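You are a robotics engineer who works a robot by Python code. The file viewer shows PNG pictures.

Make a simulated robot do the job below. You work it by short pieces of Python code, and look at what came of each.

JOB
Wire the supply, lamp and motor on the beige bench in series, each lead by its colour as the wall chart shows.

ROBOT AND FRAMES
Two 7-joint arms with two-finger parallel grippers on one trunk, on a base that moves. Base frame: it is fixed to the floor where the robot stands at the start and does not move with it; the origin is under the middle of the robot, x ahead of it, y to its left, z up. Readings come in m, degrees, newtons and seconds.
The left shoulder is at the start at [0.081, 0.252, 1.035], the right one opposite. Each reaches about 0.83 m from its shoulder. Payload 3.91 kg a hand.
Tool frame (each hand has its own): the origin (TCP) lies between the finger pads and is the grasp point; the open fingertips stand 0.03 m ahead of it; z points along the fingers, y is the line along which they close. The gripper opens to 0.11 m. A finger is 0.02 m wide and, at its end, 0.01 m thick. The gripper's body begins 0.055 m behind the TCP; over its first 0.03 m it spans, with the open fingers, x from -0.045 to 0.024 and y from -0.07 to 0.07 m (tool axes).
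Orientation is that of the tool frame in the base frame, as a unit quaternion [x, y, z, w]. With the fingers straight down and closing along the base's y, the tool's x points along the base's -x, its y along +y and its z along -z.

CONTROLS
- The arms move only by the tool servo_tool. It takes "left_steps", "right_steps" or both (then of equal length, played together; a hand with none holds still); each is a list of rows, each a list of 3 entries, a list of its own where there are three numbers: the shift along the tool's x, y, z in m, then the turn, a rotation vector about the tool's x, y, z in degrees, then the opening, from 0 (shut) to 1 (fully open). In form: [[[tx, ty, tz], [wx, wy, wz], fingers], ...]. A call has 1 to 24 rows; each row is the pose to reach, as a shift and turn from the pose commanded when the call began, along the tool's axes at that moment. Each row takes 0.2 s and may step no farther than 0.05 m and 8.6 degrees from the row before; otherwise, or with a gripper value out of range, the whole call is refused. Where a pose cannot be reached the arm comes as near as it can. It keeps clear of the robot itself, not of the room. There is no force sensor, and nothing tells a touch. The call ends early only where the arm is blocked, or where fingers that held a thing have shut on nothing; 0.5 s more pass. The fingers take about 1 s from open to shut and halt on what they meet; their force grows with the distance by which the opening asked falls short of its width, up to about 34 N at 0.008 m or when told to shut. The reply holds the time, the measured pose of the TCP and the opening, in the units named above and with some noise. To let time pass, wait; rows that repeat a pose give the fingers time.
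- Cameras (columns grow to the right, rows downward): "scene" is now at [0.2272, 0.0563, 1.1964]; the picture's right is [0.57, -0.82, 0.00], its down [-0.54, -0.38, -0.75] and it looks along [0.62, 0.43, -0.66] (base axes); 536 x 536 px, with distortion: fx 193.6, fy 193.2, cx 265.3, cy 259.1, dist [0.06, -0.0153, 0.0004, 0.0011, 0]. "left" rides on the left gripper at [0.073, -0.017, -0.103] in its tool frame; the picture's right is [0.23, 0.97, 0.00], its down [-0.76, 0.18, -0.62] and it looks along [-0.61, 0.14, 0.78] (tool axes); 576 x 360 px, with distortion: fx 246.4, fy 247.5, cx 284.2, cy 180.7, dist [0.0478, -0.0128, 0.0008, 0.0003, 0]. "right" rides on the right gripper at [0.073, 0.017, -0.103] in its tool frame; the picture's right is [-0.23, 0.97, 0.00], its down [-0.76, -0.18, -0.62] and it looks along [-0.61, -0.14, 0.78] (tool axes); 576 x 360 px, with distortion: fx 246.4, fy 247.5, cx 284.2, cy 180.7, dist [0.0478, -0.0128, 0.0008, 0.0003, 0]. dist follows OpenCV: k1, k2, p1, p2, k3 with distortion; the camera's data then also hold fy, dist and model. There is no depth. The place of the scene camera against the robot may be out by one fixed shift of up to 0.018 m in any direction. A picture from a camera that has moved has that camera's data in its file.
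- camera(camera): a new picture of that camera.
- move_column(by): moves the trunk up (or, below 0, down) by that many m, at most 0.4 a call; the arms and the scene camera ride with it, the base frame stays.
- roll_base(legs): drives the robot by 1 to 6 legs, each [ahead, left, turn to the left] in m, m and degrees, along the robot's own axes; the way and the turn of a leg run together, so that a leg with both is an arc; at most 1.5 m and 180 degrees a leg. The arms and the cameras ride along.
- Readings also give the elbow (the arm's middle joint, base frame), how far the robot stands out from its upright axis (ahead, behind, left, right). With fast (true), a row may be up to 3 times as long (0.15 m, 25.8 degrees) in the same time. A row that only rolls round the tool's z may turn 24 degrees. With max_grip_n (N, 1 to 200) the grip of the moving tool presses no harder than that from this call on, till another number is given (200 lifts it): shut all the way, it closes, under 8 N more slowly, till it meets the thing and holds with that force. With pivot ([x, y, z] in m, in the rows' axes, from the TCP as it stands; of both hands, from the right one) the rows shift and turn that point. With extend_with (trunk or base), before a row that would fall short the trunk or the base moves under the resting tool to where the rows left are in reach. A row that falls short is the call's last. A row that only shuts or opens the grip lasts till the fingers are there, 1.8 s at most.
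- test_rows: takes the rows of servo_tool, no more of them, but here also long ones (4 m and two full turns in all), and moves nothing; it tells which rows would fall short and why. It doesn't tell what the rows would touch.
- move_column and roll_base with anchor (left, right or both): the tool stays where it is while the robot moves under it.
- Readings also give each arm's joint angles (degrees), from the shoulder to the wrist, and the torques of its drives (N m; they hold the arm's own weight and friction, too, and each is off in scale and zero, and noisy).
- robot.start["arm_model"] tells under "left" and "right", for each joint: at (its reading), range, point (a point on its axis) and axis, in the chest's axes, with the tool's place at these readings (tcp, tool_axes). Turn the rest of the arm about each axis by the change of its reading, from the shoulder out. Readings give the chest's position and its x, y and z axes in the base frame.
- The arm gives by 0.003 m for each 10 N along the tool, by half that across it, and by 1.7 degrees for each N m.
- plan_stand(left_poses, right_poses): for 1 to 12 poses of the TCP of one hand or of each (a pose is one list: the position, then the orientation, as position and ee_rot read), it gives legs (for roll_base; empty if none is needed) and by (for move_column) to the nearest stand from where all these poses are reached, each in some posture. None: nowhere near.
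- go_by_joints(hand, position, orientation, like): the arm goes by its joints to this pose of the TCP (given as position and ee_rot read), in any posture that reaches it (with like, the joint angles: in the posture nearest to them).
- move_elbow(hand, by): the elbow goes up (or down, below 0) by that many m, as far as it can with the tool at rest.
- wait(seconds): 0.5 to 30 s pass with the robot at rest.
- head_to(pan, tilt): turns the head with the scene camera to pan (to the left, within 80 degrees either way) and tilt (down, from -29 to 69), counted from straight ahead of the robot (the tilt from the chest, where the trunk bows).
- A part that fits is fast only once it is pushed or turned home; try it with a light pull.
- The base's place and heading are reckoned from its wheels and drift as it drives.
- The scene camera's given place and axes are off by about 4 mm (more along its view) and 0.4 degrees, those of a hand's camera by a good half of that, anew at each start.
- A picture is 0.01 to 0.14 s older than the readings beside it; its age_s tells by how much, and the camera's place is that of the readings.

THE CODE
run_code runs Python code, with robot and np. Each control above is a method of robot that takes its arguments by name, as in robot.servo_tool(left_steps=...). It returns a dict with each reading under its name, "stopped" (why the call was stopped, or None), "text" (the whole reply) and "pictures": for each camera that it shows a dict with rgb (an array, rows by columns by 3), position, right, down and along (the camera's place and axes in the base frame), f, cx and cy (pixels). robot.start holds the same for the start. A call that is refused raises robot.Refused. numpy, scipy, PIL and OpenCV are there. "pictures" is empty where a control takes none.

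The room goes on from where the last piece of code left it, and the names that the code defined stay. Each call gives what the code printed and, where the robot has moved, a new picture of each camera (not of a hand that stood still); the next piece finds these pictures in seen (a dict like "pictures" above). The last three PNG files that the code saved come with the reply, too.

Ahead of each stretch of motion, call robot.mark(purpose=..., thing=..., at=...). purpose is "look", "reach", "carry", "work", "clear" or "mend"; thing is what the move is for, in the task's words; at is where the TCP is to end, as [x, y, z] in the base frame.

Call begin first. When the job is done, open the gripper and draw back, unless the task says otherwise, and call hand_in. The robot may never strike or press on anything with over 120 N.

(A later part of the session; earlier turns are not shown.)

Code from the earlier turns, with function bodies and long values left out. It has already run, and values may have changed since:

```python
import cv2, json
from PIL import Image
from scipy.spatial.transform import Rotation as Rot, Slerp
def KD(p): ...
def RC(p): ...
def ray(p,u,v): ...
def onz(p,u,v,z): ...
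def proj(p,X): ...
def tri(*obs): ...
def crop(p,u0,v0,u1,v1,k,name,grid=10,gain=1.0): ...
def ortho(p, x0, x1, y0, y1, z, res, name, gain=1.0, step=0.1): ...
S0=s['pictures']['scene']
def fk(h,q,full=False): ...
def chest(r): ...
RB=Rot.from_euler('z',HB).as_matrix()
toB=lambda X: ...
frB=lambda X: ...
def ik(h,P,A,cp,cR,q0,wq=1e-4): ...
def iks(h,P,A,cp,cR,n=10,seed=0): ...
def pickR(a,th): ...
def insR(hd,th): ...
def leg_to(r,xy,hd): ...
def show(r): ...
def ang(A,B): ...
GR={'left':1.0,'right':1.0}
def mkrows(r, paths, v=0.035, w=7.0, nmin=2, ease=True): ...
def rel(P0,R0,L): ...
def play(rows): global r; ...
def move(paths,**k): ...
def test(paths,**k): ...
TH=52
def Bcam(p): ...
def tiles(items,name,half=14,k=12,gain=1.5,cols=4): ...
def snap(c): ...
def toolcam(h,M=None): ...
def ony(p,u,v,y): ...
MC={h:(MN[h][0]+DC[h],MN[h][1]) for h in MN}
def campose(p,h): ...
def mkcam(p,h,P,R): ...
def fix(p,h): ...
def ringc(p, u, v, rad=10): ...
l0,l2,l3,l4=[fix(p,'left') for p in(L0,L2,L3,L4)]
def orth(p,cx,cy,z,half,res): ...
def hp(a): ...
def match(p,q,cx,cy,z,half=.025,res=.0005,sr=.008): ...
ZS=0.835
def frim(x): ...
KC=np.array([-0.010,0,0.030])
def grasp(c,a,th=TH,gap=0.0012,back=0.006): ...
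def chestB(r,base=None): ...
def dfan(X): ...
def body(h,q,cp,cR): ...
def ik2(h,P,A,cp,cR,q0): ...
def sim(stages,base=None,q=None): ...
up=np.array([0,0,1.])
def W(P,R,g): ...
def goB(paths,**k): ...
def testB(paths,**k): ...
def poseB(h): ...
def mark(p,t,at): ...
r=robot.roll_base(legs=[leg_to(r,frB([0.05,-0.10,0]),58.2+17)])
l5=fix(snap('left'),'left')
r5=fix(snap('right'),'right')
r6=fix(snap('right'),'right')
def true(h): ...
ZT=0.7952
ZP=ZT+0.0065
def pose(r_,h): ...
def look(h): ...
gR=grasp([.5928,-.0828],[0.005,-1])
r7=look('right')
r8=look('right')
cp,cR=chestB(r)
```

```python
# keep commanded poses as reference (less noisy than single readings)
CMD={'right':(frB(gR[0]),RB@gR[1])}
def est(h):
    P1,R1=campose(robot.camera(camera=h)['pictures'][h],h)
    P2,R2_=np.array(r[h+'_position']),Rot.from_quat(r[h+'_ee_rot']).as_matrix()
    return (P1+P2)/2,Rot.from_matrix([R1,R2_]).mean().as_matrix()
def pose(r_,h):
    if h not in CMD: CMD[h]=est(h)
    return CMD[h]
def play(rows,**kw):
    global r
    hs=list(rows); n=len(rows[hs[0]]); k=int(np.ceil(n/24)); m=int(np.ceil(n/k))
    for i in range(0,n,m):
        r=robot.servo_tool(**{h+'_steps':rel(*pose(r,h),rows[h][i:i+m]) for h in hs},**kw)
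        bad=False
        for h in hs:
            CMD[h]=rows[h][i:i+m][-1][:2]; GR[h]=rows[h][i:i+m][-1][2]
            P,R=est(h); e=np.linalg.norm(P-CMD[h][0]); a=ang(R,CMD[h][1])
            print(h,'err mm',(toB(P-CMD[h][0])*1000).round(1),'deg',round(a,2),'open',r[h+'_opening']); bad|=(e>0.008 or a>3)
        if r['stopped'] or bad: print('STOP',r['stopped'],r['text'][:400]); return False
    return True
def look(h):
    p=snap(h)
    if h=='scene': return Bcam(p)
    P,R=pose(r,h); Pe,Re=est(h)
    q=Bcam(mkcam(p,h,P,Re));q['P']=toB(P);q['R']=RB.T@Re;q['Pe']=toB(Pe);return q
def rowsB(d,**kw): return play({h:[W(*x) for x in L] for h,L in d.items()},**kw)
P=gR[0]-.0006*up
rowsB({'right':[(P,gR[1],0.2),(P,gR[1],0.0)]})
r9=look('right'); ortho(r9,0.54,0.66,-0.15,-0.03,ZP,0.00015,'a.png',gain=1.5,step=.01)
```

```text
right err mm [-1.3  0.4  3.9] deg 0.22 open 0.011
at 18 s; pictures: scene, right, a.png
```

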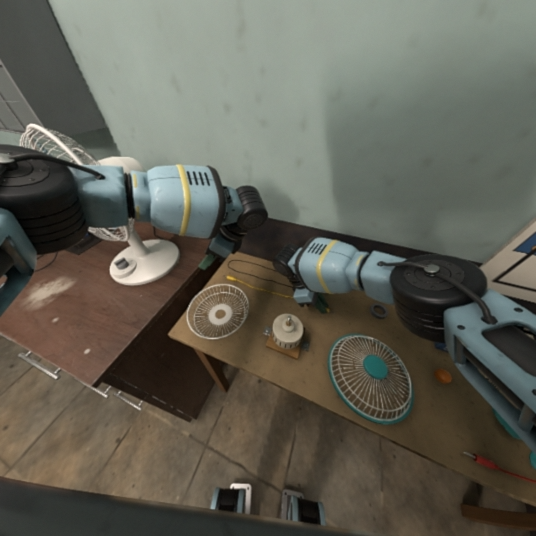

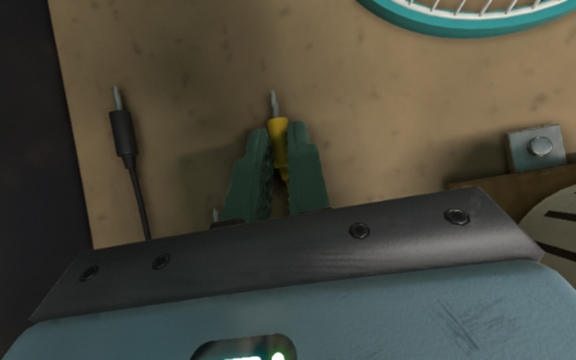

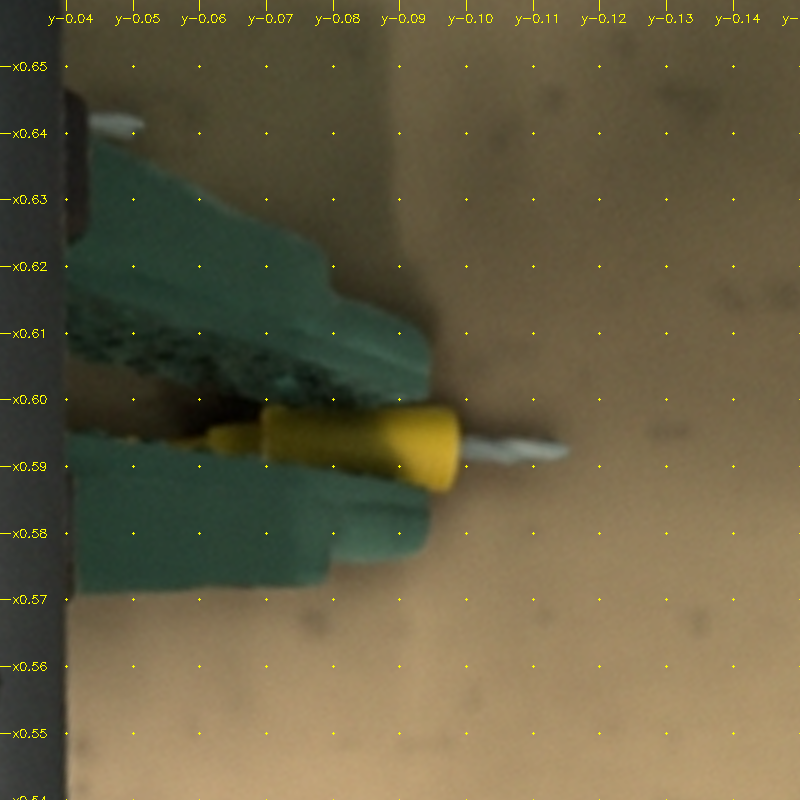

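```python
print(r['right_joint torques'])
gL=grasp([.591,.261],[0,1])
mark('reach','yellow lead',gL[0])
PL,RL=[toB(pose(r,'left')[0]),RB.T@pose(r,'left')[1]]
pp={'right':[(gR[0]+[0,0.003,.02],pickR([0,-1],56),0),([.592,-.062,.875],pickR([0,-1],92),0)],
    'left':[(PL+[.01,0,0],RL,0.4),(gL[0]+.05*up,gL[1],0.28)]}
if testB(pp): goB(pp,v=.025,w=6); show(r)
l10=look('left'); r10=look('right'); print(r['right_joint torques'])
ortho(l10,0.5,0.76,0.17,0.35,ZP,0.00025,'a.png',gain=1.1,step=.02)
```

```text
[18.18, 0.69, 3.61, -1.17, -0.45, 0.7, 0.04]
every row is in reach
right err mm [-0.2 -0.6  1.6] deg 0.48 open 0.0109
left err mm [ 0.6 -1.4  0.8] deg 0.11 open 0.0321
t 20.4 stopped None
left B [0.5919 0.243  0.8768] open 0.0321 q [104.9, 3.1, -118.9, 53.9, 72.4, -86.7, -49.8] elbowB [0.3409 0.247  1.155 ]
right B [ 0.5914 -0.0624  0.8769] open 0.0109 q [103.3, 26.5, -103.5, 85.6, 85.4, -71.2, -12.8] elbowB [ 0.5025 -0.3519  1.157 ]
baseB [ 0.0556 -0.0969] 17.0 chestB [ 0.0753 -0.0883  1.2052] out [0.665, 0.28, 0.325, 0.448] trunk [-0.455, 0.059]
[19.42, 0.99, 8.43, 0.49, -0.01, -0.08, -0.02]
at 20 s; pictures: scene, right, left, a.png
```

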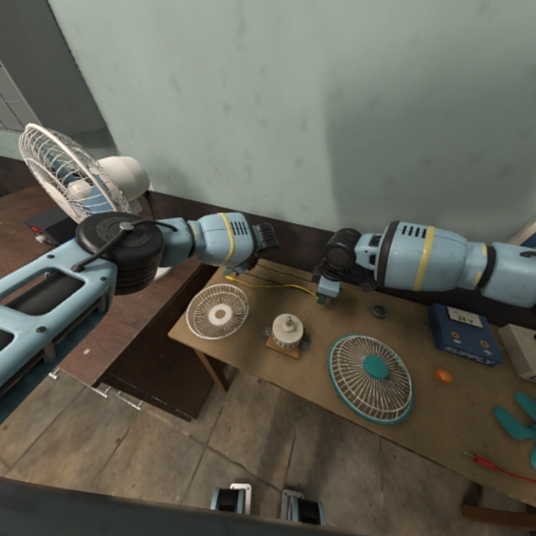

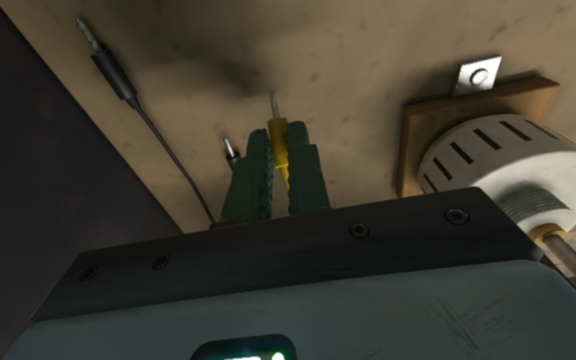

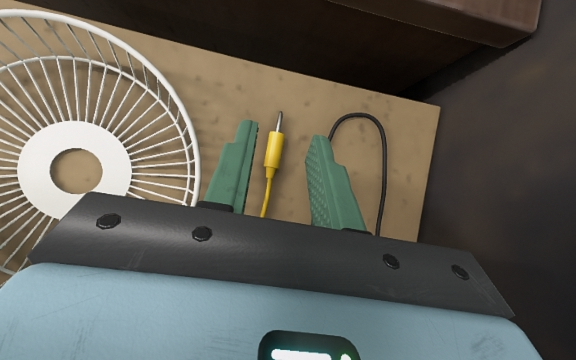

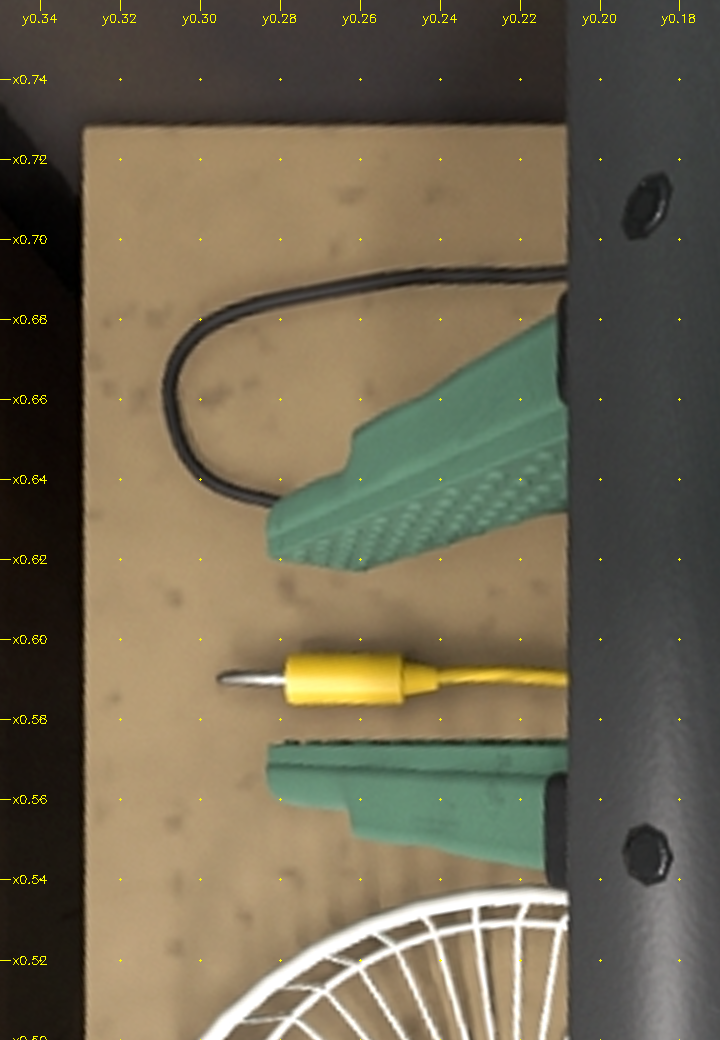

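```python
gL=grasp([.5900,.264],[0,1],gap=0.0012)
print(r['left_joint torques'])
mark('reach','yellow lead',gL[0])
goB({'left':[(gL[0]+.025*up,gL[1],0.26),(gL[0],gL[1],0.22)]},v=0.018)
l11=look('left'); print(r['left_joint torques'],poseB('left')[0],gL[0])
ortho(l11,0.54,0.66,0.21,0.33,ZP,0.00015,'a.png',gain=1.1,step=.01)
ortho(l11,0.5,0.76,0.17,0.35,ZP,0.00025,'b.png',gain=1.1,step=.02)
for c in [(.665,.305),(.55,.30),(.71,.255)]:
    print(c,match(l11,l10,*c,ZT,half=.012,res=.0004))
```

```text
[20.29, 0.63, 2.86, -1.71, -0.26, -0.48, 0.09]
left err mm [ 2.1 -0.2  3.3] deg 0.42 open 0.0237
[16.84, -0.25, 1.76, -1.28, 0.24, 0.36, 0.17] [0.59   0.2474 0.8262] [0.59   0.2474 0.8262]
(0.665, 0.305) (array([0.6715, 0.3095, 0.7839]), [0.0, 0.0], 0.99)
(0.55, 0.3) (array([0.5486, 0.3046, 0.7832]), [0.0004, 0.0004], 0.98)
(0.71, 0.255) (array([0.7168, 0.2558, 0.7874]), [0.0002, 0.0002], 0.95)
at 22 s; pictures: scene, left, a.png, b.png
```

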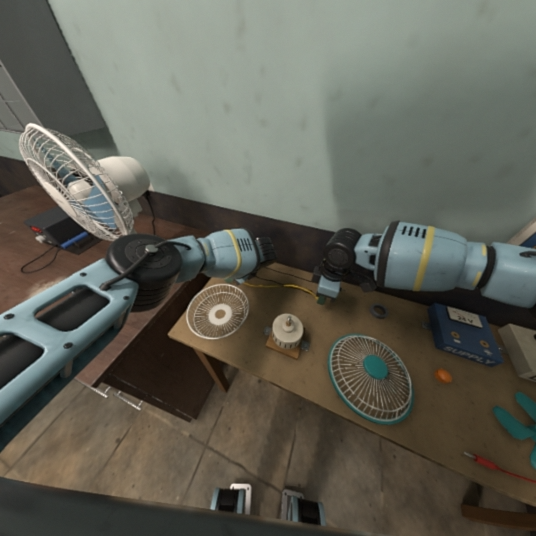

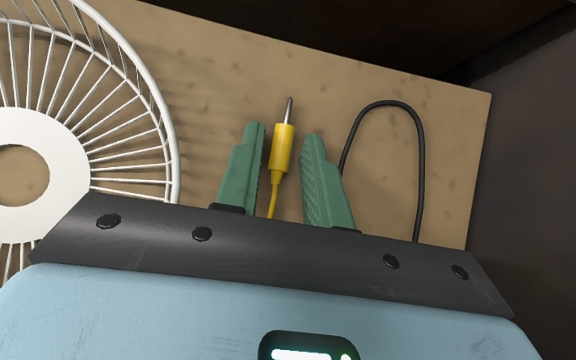

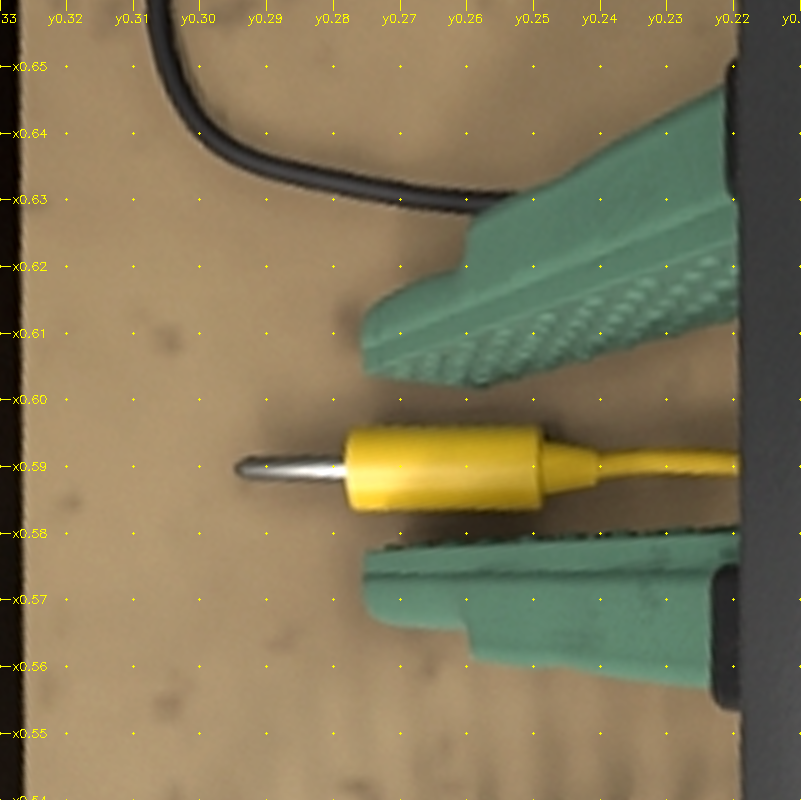

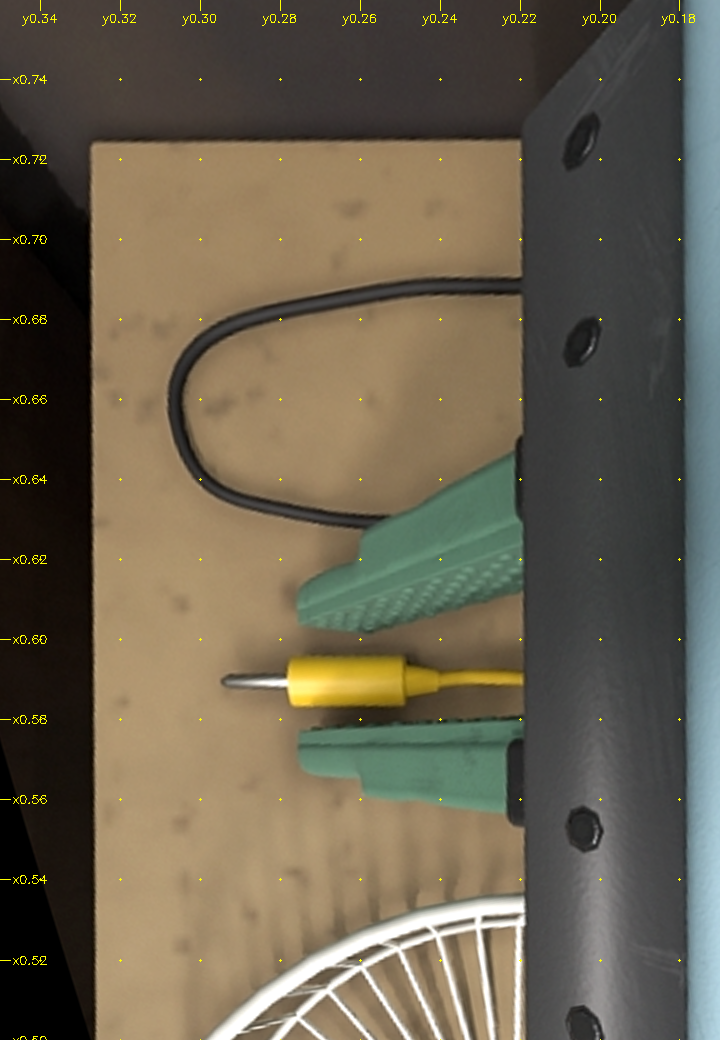

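```python
P=gL[0]+.0026*up
rowsB({'left':[(P,gL[1],0.19),(P,gL[1],0.0)]})
l12=look('left'); print(r['left_joint torques'])
crop(l12,235,80,335,200,8,'a.png'); crop(r10,225,80,325,200,8,'b.png',gain=2); crop(r9,225,80,325,200,8,'c.png',gain=2)
```

```text
left err mm [ 2.2 -0.4  0.7] deg 0.1 open 0.011
[20.2, 0.08, 2.02, -1.51, -0.18, -0.51, 0.08]
at 23 s; pictures: scene, left, a.png, b.png, c.png
```

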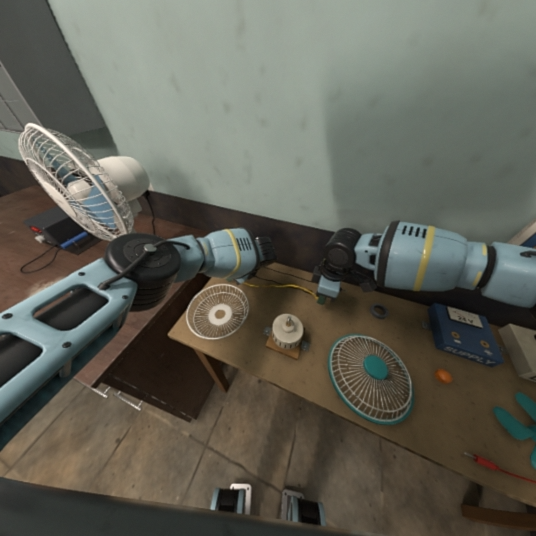

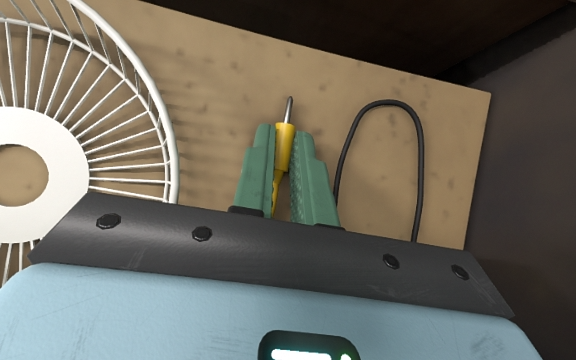

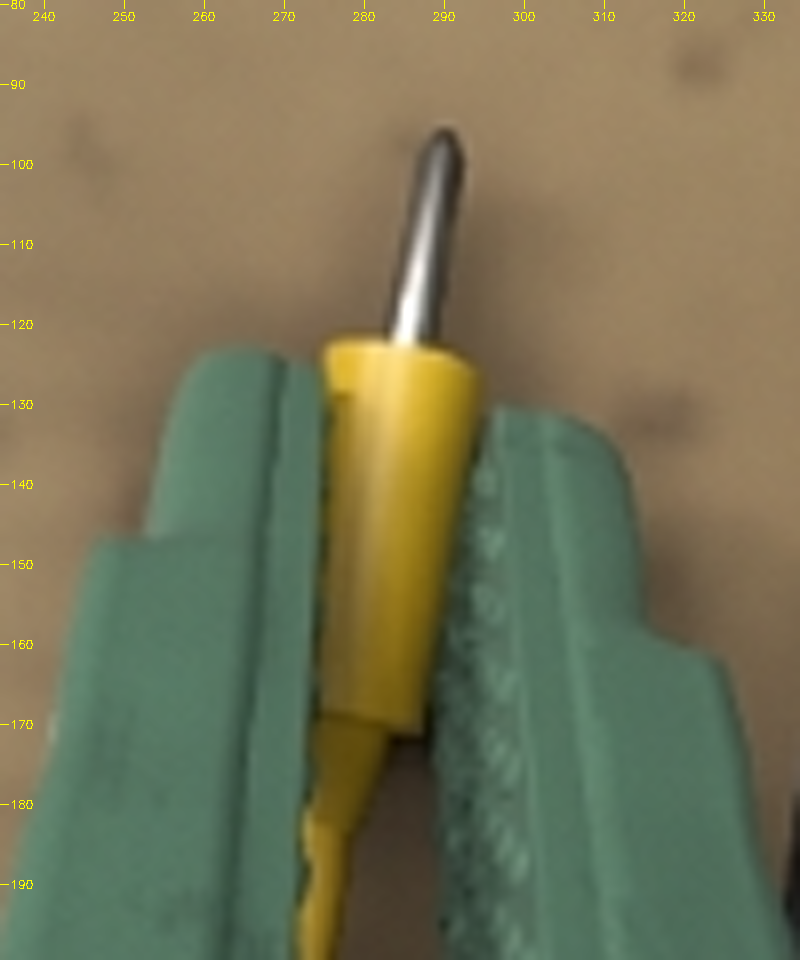

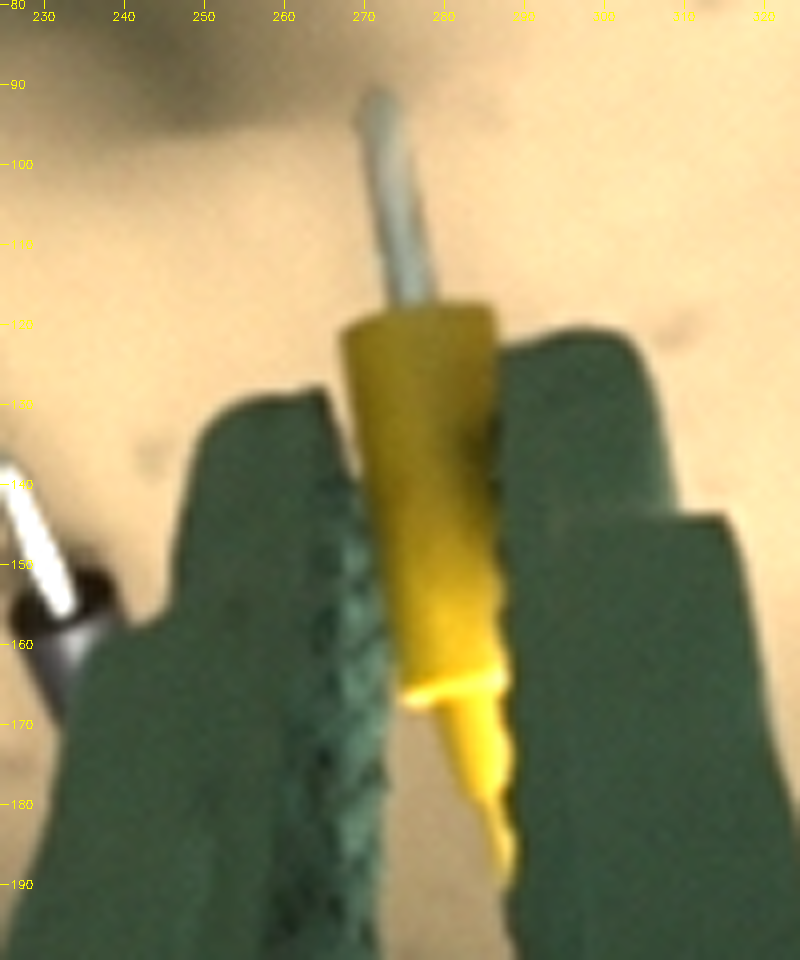

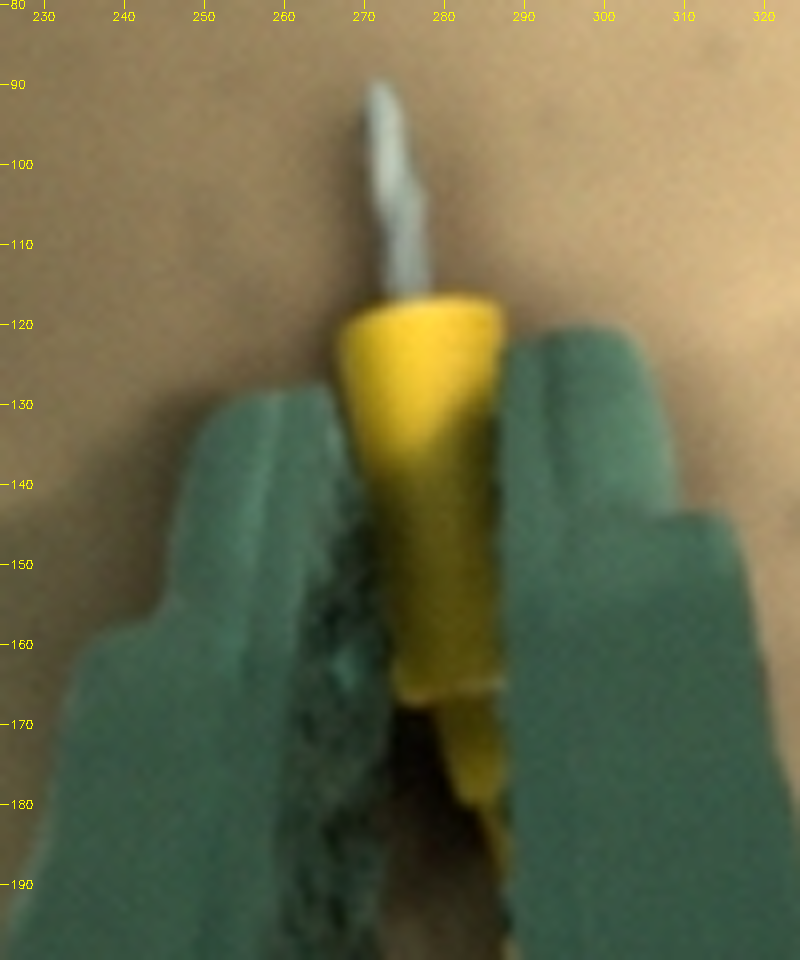

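```python
SK={'s-':[.624,-.409],'s+':[.623,-.470],'li':[.622,-.581],'lo':[.622,-.642],'mi':[.621,-.752],'mo':[.62,-.813]}
GAP=0.0045
def grasp(c,a,th=TH,gap=GAP,back=0.0065):
    a=np.array([a[0],a[1],0.]);a/=np.linalg.norm(a);R=pickR(a,th)
    K=np.array([c[0],c[1],ZT+gap])-back*a
    return K-R@KC,R
t_=np.radians(TH); AX=np.array([np.sin(t_),0,np.cos(t_)]); UT=np.array([np.cos(t_),0,-np.sin(t_)])
def inhand(h,u,v,dep=0.0278):
    o,d=ray(toolcam(h,MC),u,v); X=o+d*(-dep-o@UT)/(d@UT); return X
TIP={'left':inhand('left',290.3,95.3),'right':inhand('right',271.5,89.8)}
for h in TIP: print(h,TIP[h],TIP[h]@AX)
print(inhand('left',285,123.8)@AX,inhand('right',276.5,119)@AX)
def ins(h,xy,hd,dz):
    R=insR(hd,TH); return np.array([xy[0],xy[1],ZS+dz])-R@TIP[h],R
rR=grasp([.372,-.772],[0,-1]);rL=grasp([.375,-.425],[0,1])
for b in[(-0.03,-0.47,-12),(-0.05,-0.52,-5)]:
    print(b)
    q=sim([{'left':ins('left',[.58,-.55],-25,.12),'right':ins('right',[.58,-.752],-5,.12)},{'right':ins('right',SK['mi'],-5,-.016),'left':ins('left',[.60,-.56],-25,.05)},
           {'right':ins('right',[.55,-.79],-5,.12)},{'left':ins('left',SK['lo'],-25,-.016)},{'left':ins('left',[.53,-.5],-25,.15)},
           {'right':rR,'left':([.38,-.36,.98],pickR([0,1],75))},{'right':([.375,-.75,.875],pickR([0,-1],92))},{'left':rL},
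           {'left':ins('left',[.58,-.40],-15,.12),'right':ins('right',[.58,-.60],10,.12)},{'right':ins('right',SK['li'],10,-.016)}],b)
```

```text
left [0.0216 0.0001 0.0521] 0.04911449631651753
right [ 0.0226 -0.0002  0.0529] 0.05037774940975052
0.031037218329123904 0.03238918006450929
(-0.03, -0.47, -12)
{'err': 0.0, 'fan': 0.494, 'wallX': 0.626, 'arms': 0.114, 'minY': -1.022}
     left [ 97.  27. -88. 105.  29. -69.  74.] elbow [ 0.39 -0.17  1.13] wrist [ 0.42 -0.48  1.12]
     right [ 98.  38. -87. 102.  32. -62.  70.] elbow [ 0.19 -0.96  1.14] wrist [ 0.4  -0.74  1.12]
{'err': 0.0, 'fan': 0.499, 'wallX': 0.591, 'arms': 0.121, 'minY': -1.013}
     right [ 86.  29. -91.  80.  20. -47.  74.] elbow [ 0.21 -0.91  1.08] wrist [ 0.44 -0.74  0.99]
     left [ 91.  24. -91.  95.  22. -62.  75.] elbow [ 0.38 -0.19  1.1 ] wrist [ 0.44 -0.49  1.05]
{'err': 0.0, 'fan': 0.517, 'wallX': 0.58, 'arms': 0.125, 'minY': -1.049}
     right [ 97.  47. -87. 108.  32. -61.  69.] elbow [ 0.15 -0.99  1.15] wrist [ 0.37 -0.77  1.12]
{'err': 0.0, 'fan': 0.53, 'wallX': 0.599, 'arms': 0.127, 'minY': -1.049}
     left [ 86.   6. -92.  68.  18. -52.  76.] elbow [ 0.36 -0.28  1.06] wrist [ 0.46 -0.57  0.99]
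{'err': 0.0, 'fan': 0.448, 'wallX': 0.586, 'arms': 0.131, 'minY': -1.049}
     left [ 98.  37. -86. 121.  30. -77.  76.] elbow [ 0.37 -0.12  1.14] wrist [ 0.37 -0.43  1.15]
{'err': 0.0, 'fan': 0.417, 'wallX': 0.508, 'arms': 0.164, 'minY': -1.049}
     right [ 103.   19. -120.   95.   66.  -95.  -17.] elbow [ 0.25 -0.87  1.14] wrist [ 0.37 -0.64  0.98]
     left [110.  39. -96. 121.  88. -99.   4.] elbow [ 0.37 -0.1   1.19] wrist [ 0.38 -0.41  1.16]
{'err': 0.0, 'fan': 0.435, 'wallX': 0.449, 'arms': 0.174, 'minY': -1.033}
     right [ 104.   42. -105.  105.   81.  -71.  -37.] elbow [ 0.18 -0.97  1.16] wrist [ 0.38 -0.76  1.06]
{'err': 0.0, 'fan': 0.457, 'wallX': 0.456, 'arms': 0.091, 'minY': -1.033}
     left [  99.    6. -115.   87.   84. -101.    7.] elbow [ 0.38 -0.29  1.12] wrist [ 0.38 -0.56  0.98]
{'err': 0.0, 'fan': 0.392, 'wallX': 0.552, 'arms': 0.119, 'minY': -1.032}
     left [ 99.  49. -92. 119.  28. -70.  81.] elbow [ 0.34 -0.05  1.15] wrist [ 0.41 -0.35  1.12]
     right [ 93.  23. -81.  99.  31. -64.  61.] elbow [ 0.24 -0.89  1.11] wrist [ 0.41 -0.63  1.12]
{'err': 0.0, 'fan': 0.392, 'wallX': 0.592, 'arms': 0.133, 'minY': -0.942}
     right [ 82.  13. -86.  75.  19. -47.  63.] elbow [ 0.24 -0.83  1.05] wrist [ 0.45 -0.61  0.99]
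(-0.05, -0.52, -5)
{'err': 0.0, 'fan': 0.516, 'wallX': 0.606, 'arms': 0.116, 'minY': -1.049}
     left [ 96.  25. -86.  99.  32. -62.  65.] elbow [ 0.33 -0.18  1.13] wrist [ 0.42 -0.48  1.12]
     right [ 98.  40. -88. 104.  30. -68.  76.] elbow [ 0.22 -0.98  1.14] wrist [ 0.4  -0.74  1.12]
{'err': 0.0, 'fan': 0.522, 'wallX': 0.591, 'arms': 0.121, 'minY': -1.04}
     right [ 87.  31. -92.  83.  18. -52.  81.] elbow [ 0.23 -0.94  1.08] wrist [ 0.44 -0.74  0.99]
     left [ 90.  21. -89.  89.  25. -54.  66.] elbow [ 0.32 -0.2   1.09] wrist [ 0.44 -0.49  1.05]
{'err': 0.0, 'fan': 0.543, 'wallX': 0.58, 'arms': 0.125, 'minY': -1.08}
     right [ 98.  48. -88. 111.  30. -67.  76.] elbow [ 0.19 -1.02  1.15] wrist [ 0.37 -0.77  1.12]
{'err': 0.0, 'fan': 0.556, 'wallX': 0.599, 'arms': 0.127, 'minY': -1.08}
     left [ 86.   3. -91.  62.  21. -45.  67.] elbow [ 0.32 -0.31  1.06] wrist [ 0.46 -0.57  0.99]
{'err': 0.0, 'fan': 0.467, 'wallX': 0.586, 'arms': 0.131, 'minY': -1.08}
     left [ 98.  36. -84. 116.  34. -68.  68.] elbow [ 0.31 -0.12  1.14] wrist [ 0.37 -0.43  1.15]
{'err': 0.0, 'fan': 0.442, 'wallX': 0.508, 'arms': 0.164, 'minY': -1.079}
     right [ 101.   20. -118.   95.   69.  -97.  -13.] elbow [ 0.28 -0.89  1.14] wrist [ 0.37 -0.64  0.98]
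     left [111.  38. -98. 115.  86. -98.  -8.] elbow [ 0.31 -0.11  1.2 ] wrist [ 0.38 -0.41  1.16]
{'err': 0.0, 'fan': 0.458, 'wallX': 0.43, 'arms': 0.174, 'minY': -1.061}
     right [ 102.   43. -104.  108.   79.  -72.  -29.] elbow [ 0.21 -1.    1.16] wrist [ 0.38 -0.76  1.06]
{'err': 0.0, 'fan': 0.476, 'wallX': 0.435, 'arms': 0.091, 'minY': -1.061}
     left [  99.    6. -115.   85.   79. -101.   -1.] elbow [ 0.34 -0.29  1.12] wrist [ 0.38 -0.56  0.98]
{'err': 0.0, 'fan': 0.428, 'wallX': 0.552, 'arms': 0.119, 'minY': -1.06}
     left [ 96.  46. -87. 111.  31. -62.  69.] elbow [ 0.28 -0.07  1.14] wrist [ 0.41 -0.35  1.12]
     right [ 93.  24. -81.  98.  28. -68.  66.] elbow [ 0.26 -0.9   1.11] wrist [ 0.41 -0.63  1.12]
{'err': 0.0, 'fan': 0.428, 'wallX': 0.592, 'arms': 0.133, 'minY': -0.959}
     right [ 83.  14. -86.  74.  17. -51.  68.] elbow [ 0.26 -0.85  1.05] wrist [ 0.45 -0.61  0.99]
at 23 s; pictures: none, as the robot has not moved
```

```python
Rm=lambda A,B,t:Slerp([0,1],Rot.from_matrix([A,B]))(t).as_matrix()
PL,RL=poseB('left');PR,RR=poseB('right')
pp={'left':[(PL+[0,-.005,.04],RL,0),([.60,.215,.95],Rm(RL,insR(6,TH),.25),0),([.62,.15,1.02],insR(6,TH),0)],
    'right':[(PR+[0,0,.03],RR,0),([.60,-.06,.97],Rm(RR,insR(26,TH),.25),0),([.625,-.06,1.02],insR(26,TH),0)]}
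q=sim([{h:pp[h][i] for h in pp} for i in range(3)]); testB(pp)
```

```text
{'err': 0.0, 'fan': 0.108, 'wallX': 0.642, 'arms': 0.089, 'minY': -0.413}
     left [ 104.    3. -120.   54.   73.  -86.  -49.] elbow [0.34 0.25 1.15] wrist [0.59 0.13 1.02]
     right [ 106.   27. -102.   87.   88.  -74.  -12.] elbow [ 0.5  -0.35  1.17] wrist [ 0.59 -0.07  1.09]
{'err': 0.0, 'fan': 0.08, 'wallX': 0.645, 'arms': 0.095, 'minY': -0.455}
     left [ 112.   13. -109.   69.   77.  -83.  -24.] elbow [0.32 0.3  1.21] wrist [0.58 0.14 1.12]
     right [110.  35. -98.  99.  82. -69.   8.] elbow [ 0.49 -0.4   1.2 ] wrist [ 0.57 -0.1   1.15]
{'err': 0.0, 'fan': 0.052, 'wallX': 0.644, 'arms': 0.128, 'minY': -0.497}
     left [101.  28. -89. 101.  33. -67.  73.] elbow [0.27 0.37 1.15] wrist [0.47 0.13 1.14]
     right [100.  41. -90. 118.  30. -71.  77.] elbow [ 0.48 -0.43  1.15] wrist [ 0.49 -0.13  1.14]
every row is in reach
at 23 s; pictures: scene
```

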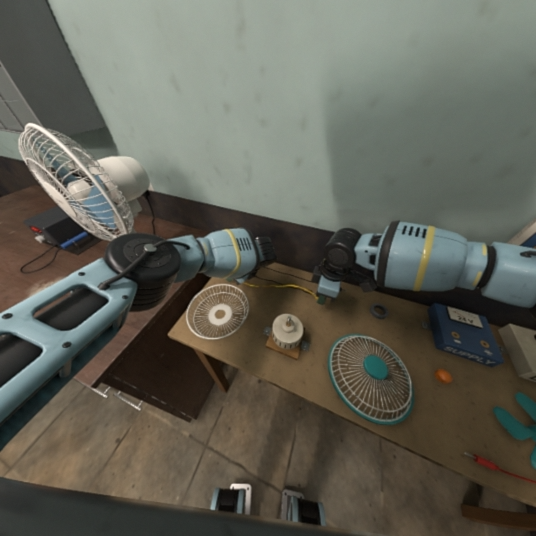

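```python
pp={'left':[(PL+[0,-.005,.04],RL,0),([.60,.21,.95],Rm(RL,insR(15,TH),.25),0),([.62,.14,1.02],insR(15,TH),0)],
    'right':[(PR+[0,0,.03],RR,0),([.60,-.06,.97],Rm(RR,insR(26,TH),.25),0),([.625,-.065,1.02],insR(26,TH),0)]}
mark('carry','yellow lead',ins('right',SK['mi'],-5,.005)[0])
goB(pp,v=.03,w=6.5); show(r)
l13=look('left'); r13=look('right')
```

```text
left err mm [ 2.6 -0.3  1.4] deg 0.2 open 0.011
right err mm [-0.1 -0.1  1.1] deg 0.59 open 0.0109
t 27.8 stopped None
left B [0.6226 0.1394 1.0202] open 0.011 q [106.0, 22.4, -95.6, 98.2, 33.2, -73.7, 85.4] elbowB [0.2967 0.3442 1.1758]
right B [ 0.6245 -0.0647  1.0218] open 0.0109 q [102.8, 42.4, -93.2, 118.6, 30.4, -69.6, 79.3] elbowB [ 0.4803 -0.437   1.1659]
baseB [ 0.0556 -0.0969] 17.0 chestB [ 0.0766 -0.0872  1.2065] out [0.644, 0.28, 0.413, 0.519] trunk [-0.455, 0.059]
at 28 s; pictures: scene, right, left
```

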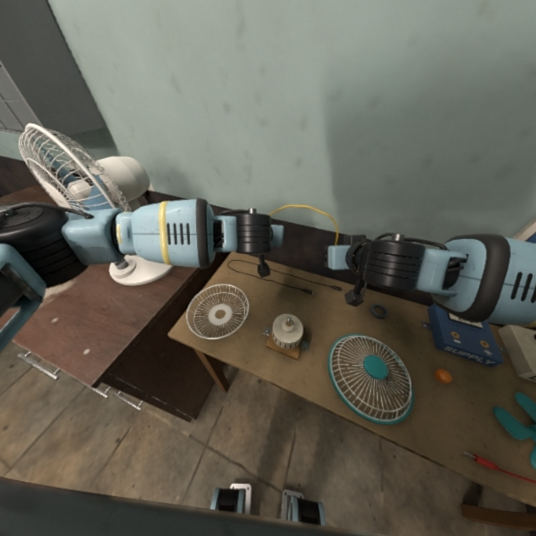

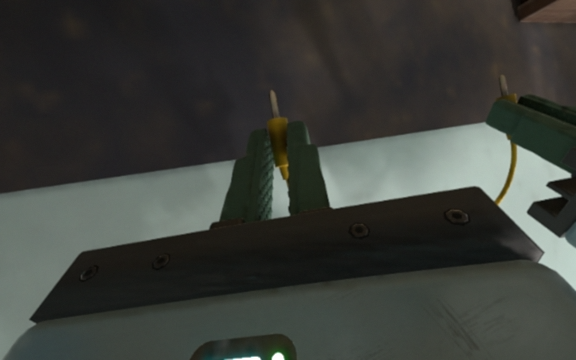

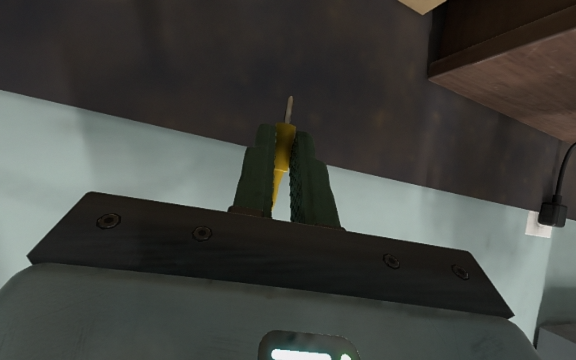

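```python
def plugpts(h,P,R,g=0.006):
    T=TIP[h]; pts=[T,T-.018*AX,T-.046*AX]+[np.array([x,y,.03]) for x in(-.01,.01) for y in(-g,g)]
    return np.array(pts)@R.T+P
def overlay(p,X,name,half=50,k=10,gain=1.6):
    uv=proj(p,X); c=uv.mean(0).round().astype(int); u0=max(0,c[0]-half);v0=max(0,c[1]-half)
    crop(p,u0,v0,u0+2*half,v0+2*half,k,name,gain=gain); a=np.array(Image.open(name))
    for u,v in uv: cv2.circle(a,(int((u-u0+.5)*k),int((v-v0+.5)*k)),3,(255,0,255),-1)
    Image.fromarray(a).save(name); return uv
def lookE(h):
    p=snap(h);P,R=est(h);q=Bcam(mkcam(p,h,P,R));q['P']=toB(P);q['R']=RB.T@R;return q
l13=lookE('left'); r13=lookE('right')
print(overlay(r13,plugpts('left',l13['P'],l13['R']),'a.png'))
def drive(legs,**k):
    global r
    r=robot.roll_base(legs=legs,**k); CMD.clear(); show(r)
drive([leg_to(r,frB([-0.03,-0.45,0]),58.2-14)])
l14=lookE('left'); r14=lookE('right'); s14=look('scene')
```

```text
[[498.1693  75.0184]
 [501.7814  96.2783]
 [507.5408 129.2414]
 [496.7287 122.306 ]
 [510.5215 119.8268]
 [507.6154  98.9474]
 [522.2424  96.3371]]
t 31.5 stopped None
left B [ 0.5776 -0.5369  1.0209] open 0.011 q [106.0, 22.4, -95.7, 98.3, 33.2, -73.7, 85.4] elbowB [ 0.4086 -0.1895  1.1753]
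right B [ 0.4725 -0.7135  1.0203] open 0.0109 q [102.8, 42.4, -93.2, 118.6, 30.5, -69.6, 79.3] elbowB [ 0.1543 -0.9558  1.1624]
baseB [-0.0335 -0.4386] -14.6 chestB [-0.0061 -0.4442  1.2066] out [0.644, 0.28, 0.414, 0.518] trunk [-0.456, 0.059]
at 32 s; pictures: scene, right, left, a.png
```

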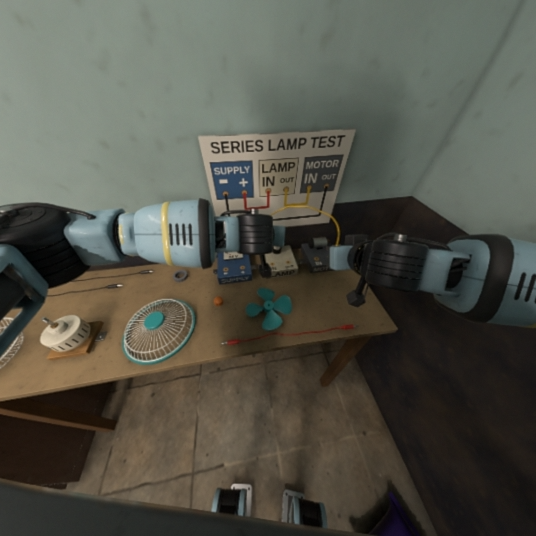

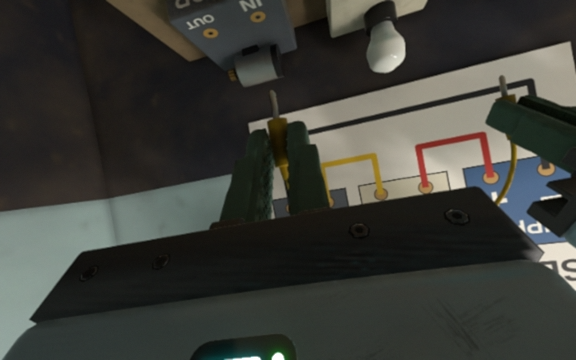

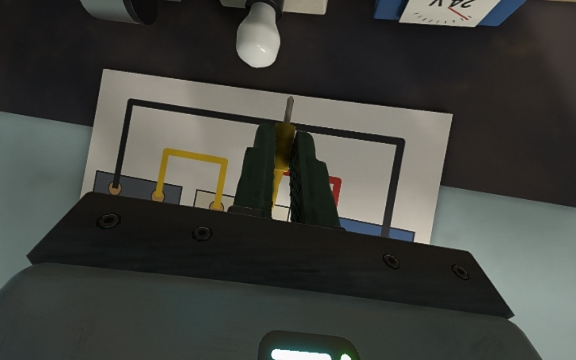

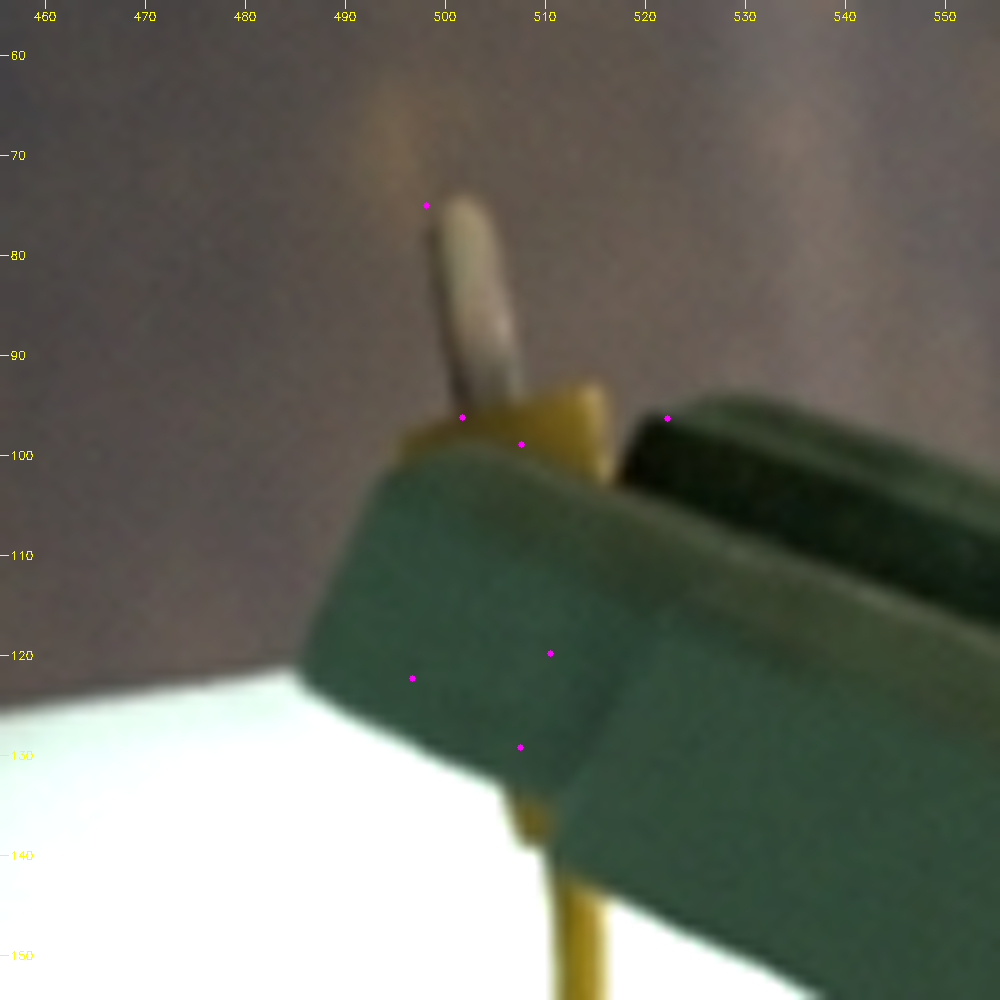

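```python
for n,(u,v) in dict(mi=(258,17),mo=(211,33)).items():
    c=ringc(r14,u,v,13); print(n,c,onz(r14,c[0],c[1],ZS))
print('bulb top',tri((r14,387,73),(l14,257,68)))
print('left tip',(tri((r14,502,74.3),(l14,290.3,95.3))[0]-l14['P'])@l14['R'],(tri((r13,502,74.3),(l13,290.3,95.3))[0]-l13['P'])@l13['R'],TIP['left'])
ortho(s14,0.28,0.8,-0.98,-0.3,ZT,0.0006,'a.png',gain=1.5,step=.05)
crop(s14,190,120,370,350,5,'b.png',gain=1.3,grid=20)
print('prop hub',tri((s14,268.5,304),(Bcam(S0),350,258.5)),tri((l2,187,150),(Bcam(S0),350,258.5)))
```

```text
mi (257.52474212646484, 16.371753692626953, array([10.7147, 15.121 ])) [ 0.6349 -0.7479  0.835 ]
mo (210.12879467010498, 32.76071548461914, array([ 9.578 , 14.8594])) [ 0.6347 -0.8094  0.835 ]
bulb top (array([ 0.7117, -0.6057,  0.9105]), [0.0002, 0.0002])
left tip [0.0224 0.     0.0514] [ 0.0229 -0.0003  0.0487] [0.0216 0.0001 0.0521]
prop hub (array([ 0.4537, -0.5379,  0.8445]), [0.0062, 0.0062]) (array([ 0.4696, -0.5582,  0.8139]), [0.0073, 0.0073])
at 32 s; pictures: a.png, b.png
```

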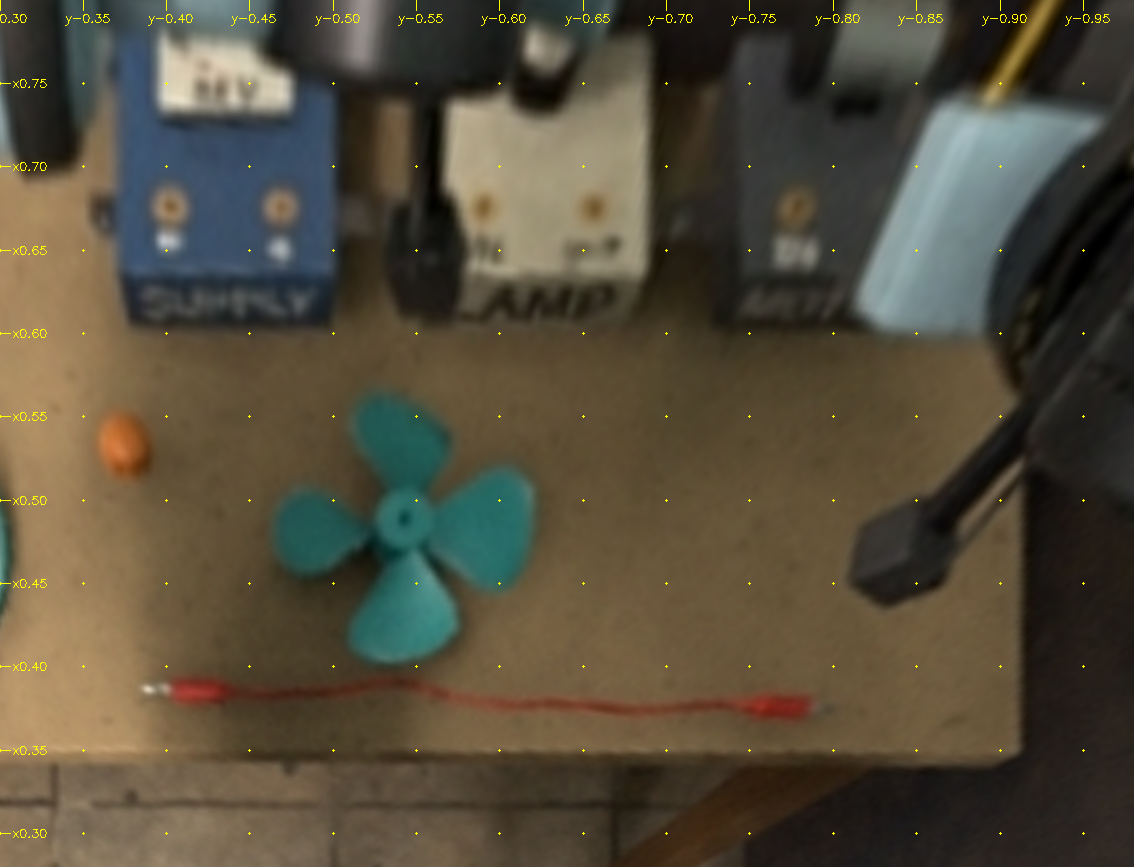

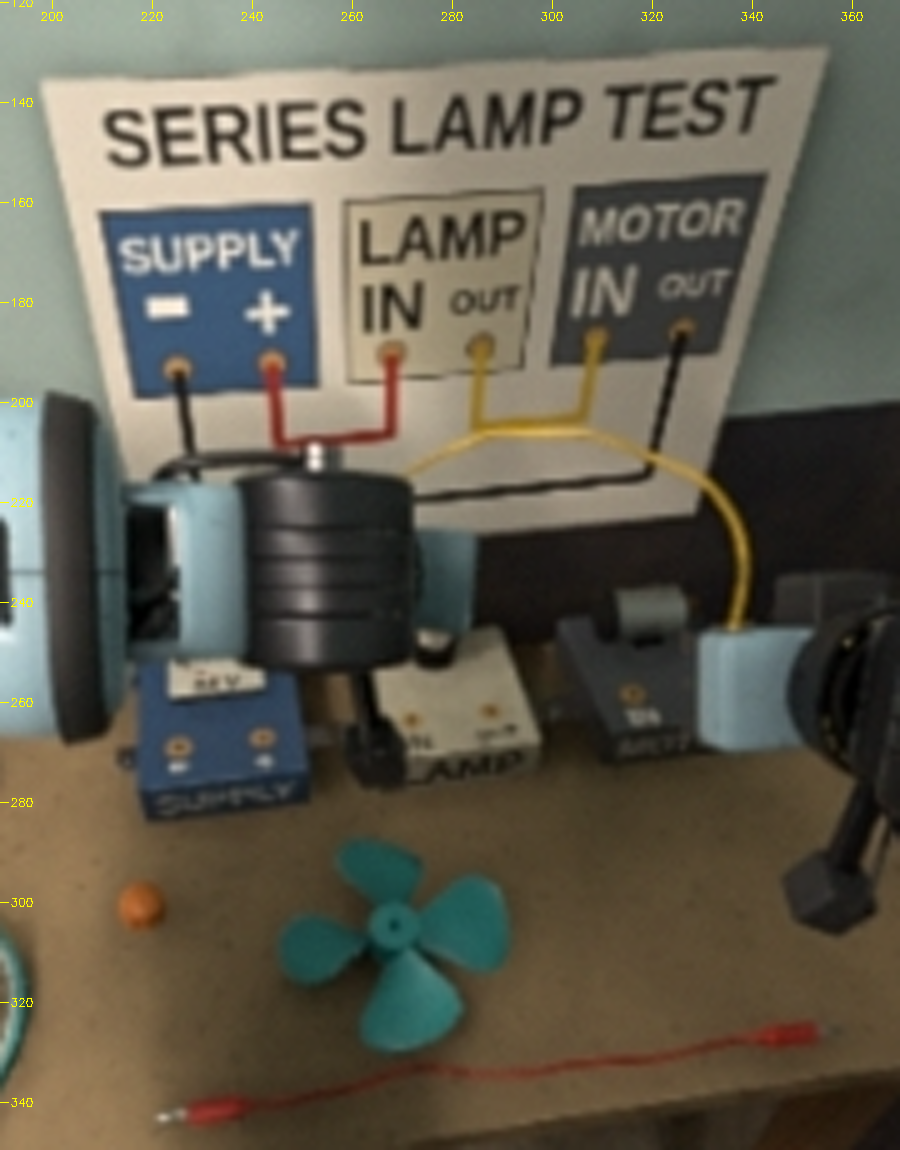

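```python
SK={'s-':[.636,-.404],'s+':[.636,-.465],'li':[.635,-.576],'lo':[.635,-.637],'mi':[.634,-.748],'mo':[.634,-.809]}
TIP={'left':inhand('left',290.3,95.3,.0265),'right':inhand('right',271.5,89.8,.0265)}
mark('carry','yellow lead',ins('right',SK['mi'],-5,.003)[0])
pp={'right':[(*ins('right',[.615,-.745],-5,.06),0),(*ins('right',SK['mi'],-5,.010),0)],
    'left':[(*ins('left',[.61,-.58],-22,.085),0),(*ins('left',[.615,-.595],-25,.05),0)]}
if testB(pp): goB(pp,v=.025); show(r)
l15=lookE('left'); r15=lookE('right')
crop(r15,190,30,330,140,9,'a.png',gain=1.5)
print(overlay(l15,plugpts('right',r15['P'],r15['R']),'b.png',gain=2))
```

```text
every row is in reach
right err mm [-0.6  0.2 -0.8] deg 0.4 open 0.0109
left err mm [-1.6 -1.9 -0.6] deg 0.17 open 0.011
t 33.9 stopped None
left B [ 0.5897 -0.5854  0.9331] open 0.011 q [97.9, 15.6, -99.2, 84.3, 26.3, -58.7, 82.1] elbowB [ 0.4016 -0.2299  1.1262]
right B [ 0.6071 -0.7446  0.8955] open 0.0109 q [93.0, 26.3, -96.3, 75.4, 26.7, -42.3, 72.0] elbowB [ 0.2082 -0.8868  1.1079]
baseB [-0.0337 -0.4389] -14.6 chestB [-0.0071 -0.4467  1.2056] out [0.726, 0.28, 0.381, 0.445] trunk [-0.456, 0.059]
[[138.866   45.2769]
 [135.3375  65.9898]
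 [129.7516  98.0666]
 [128.4282  91.2186]
 [140.1427  92.7039]
 [119.2992  66.4057]
 [131.6275  67.7223]]
at 34 s; pictures: scene, right, left, a.png, b.png
```

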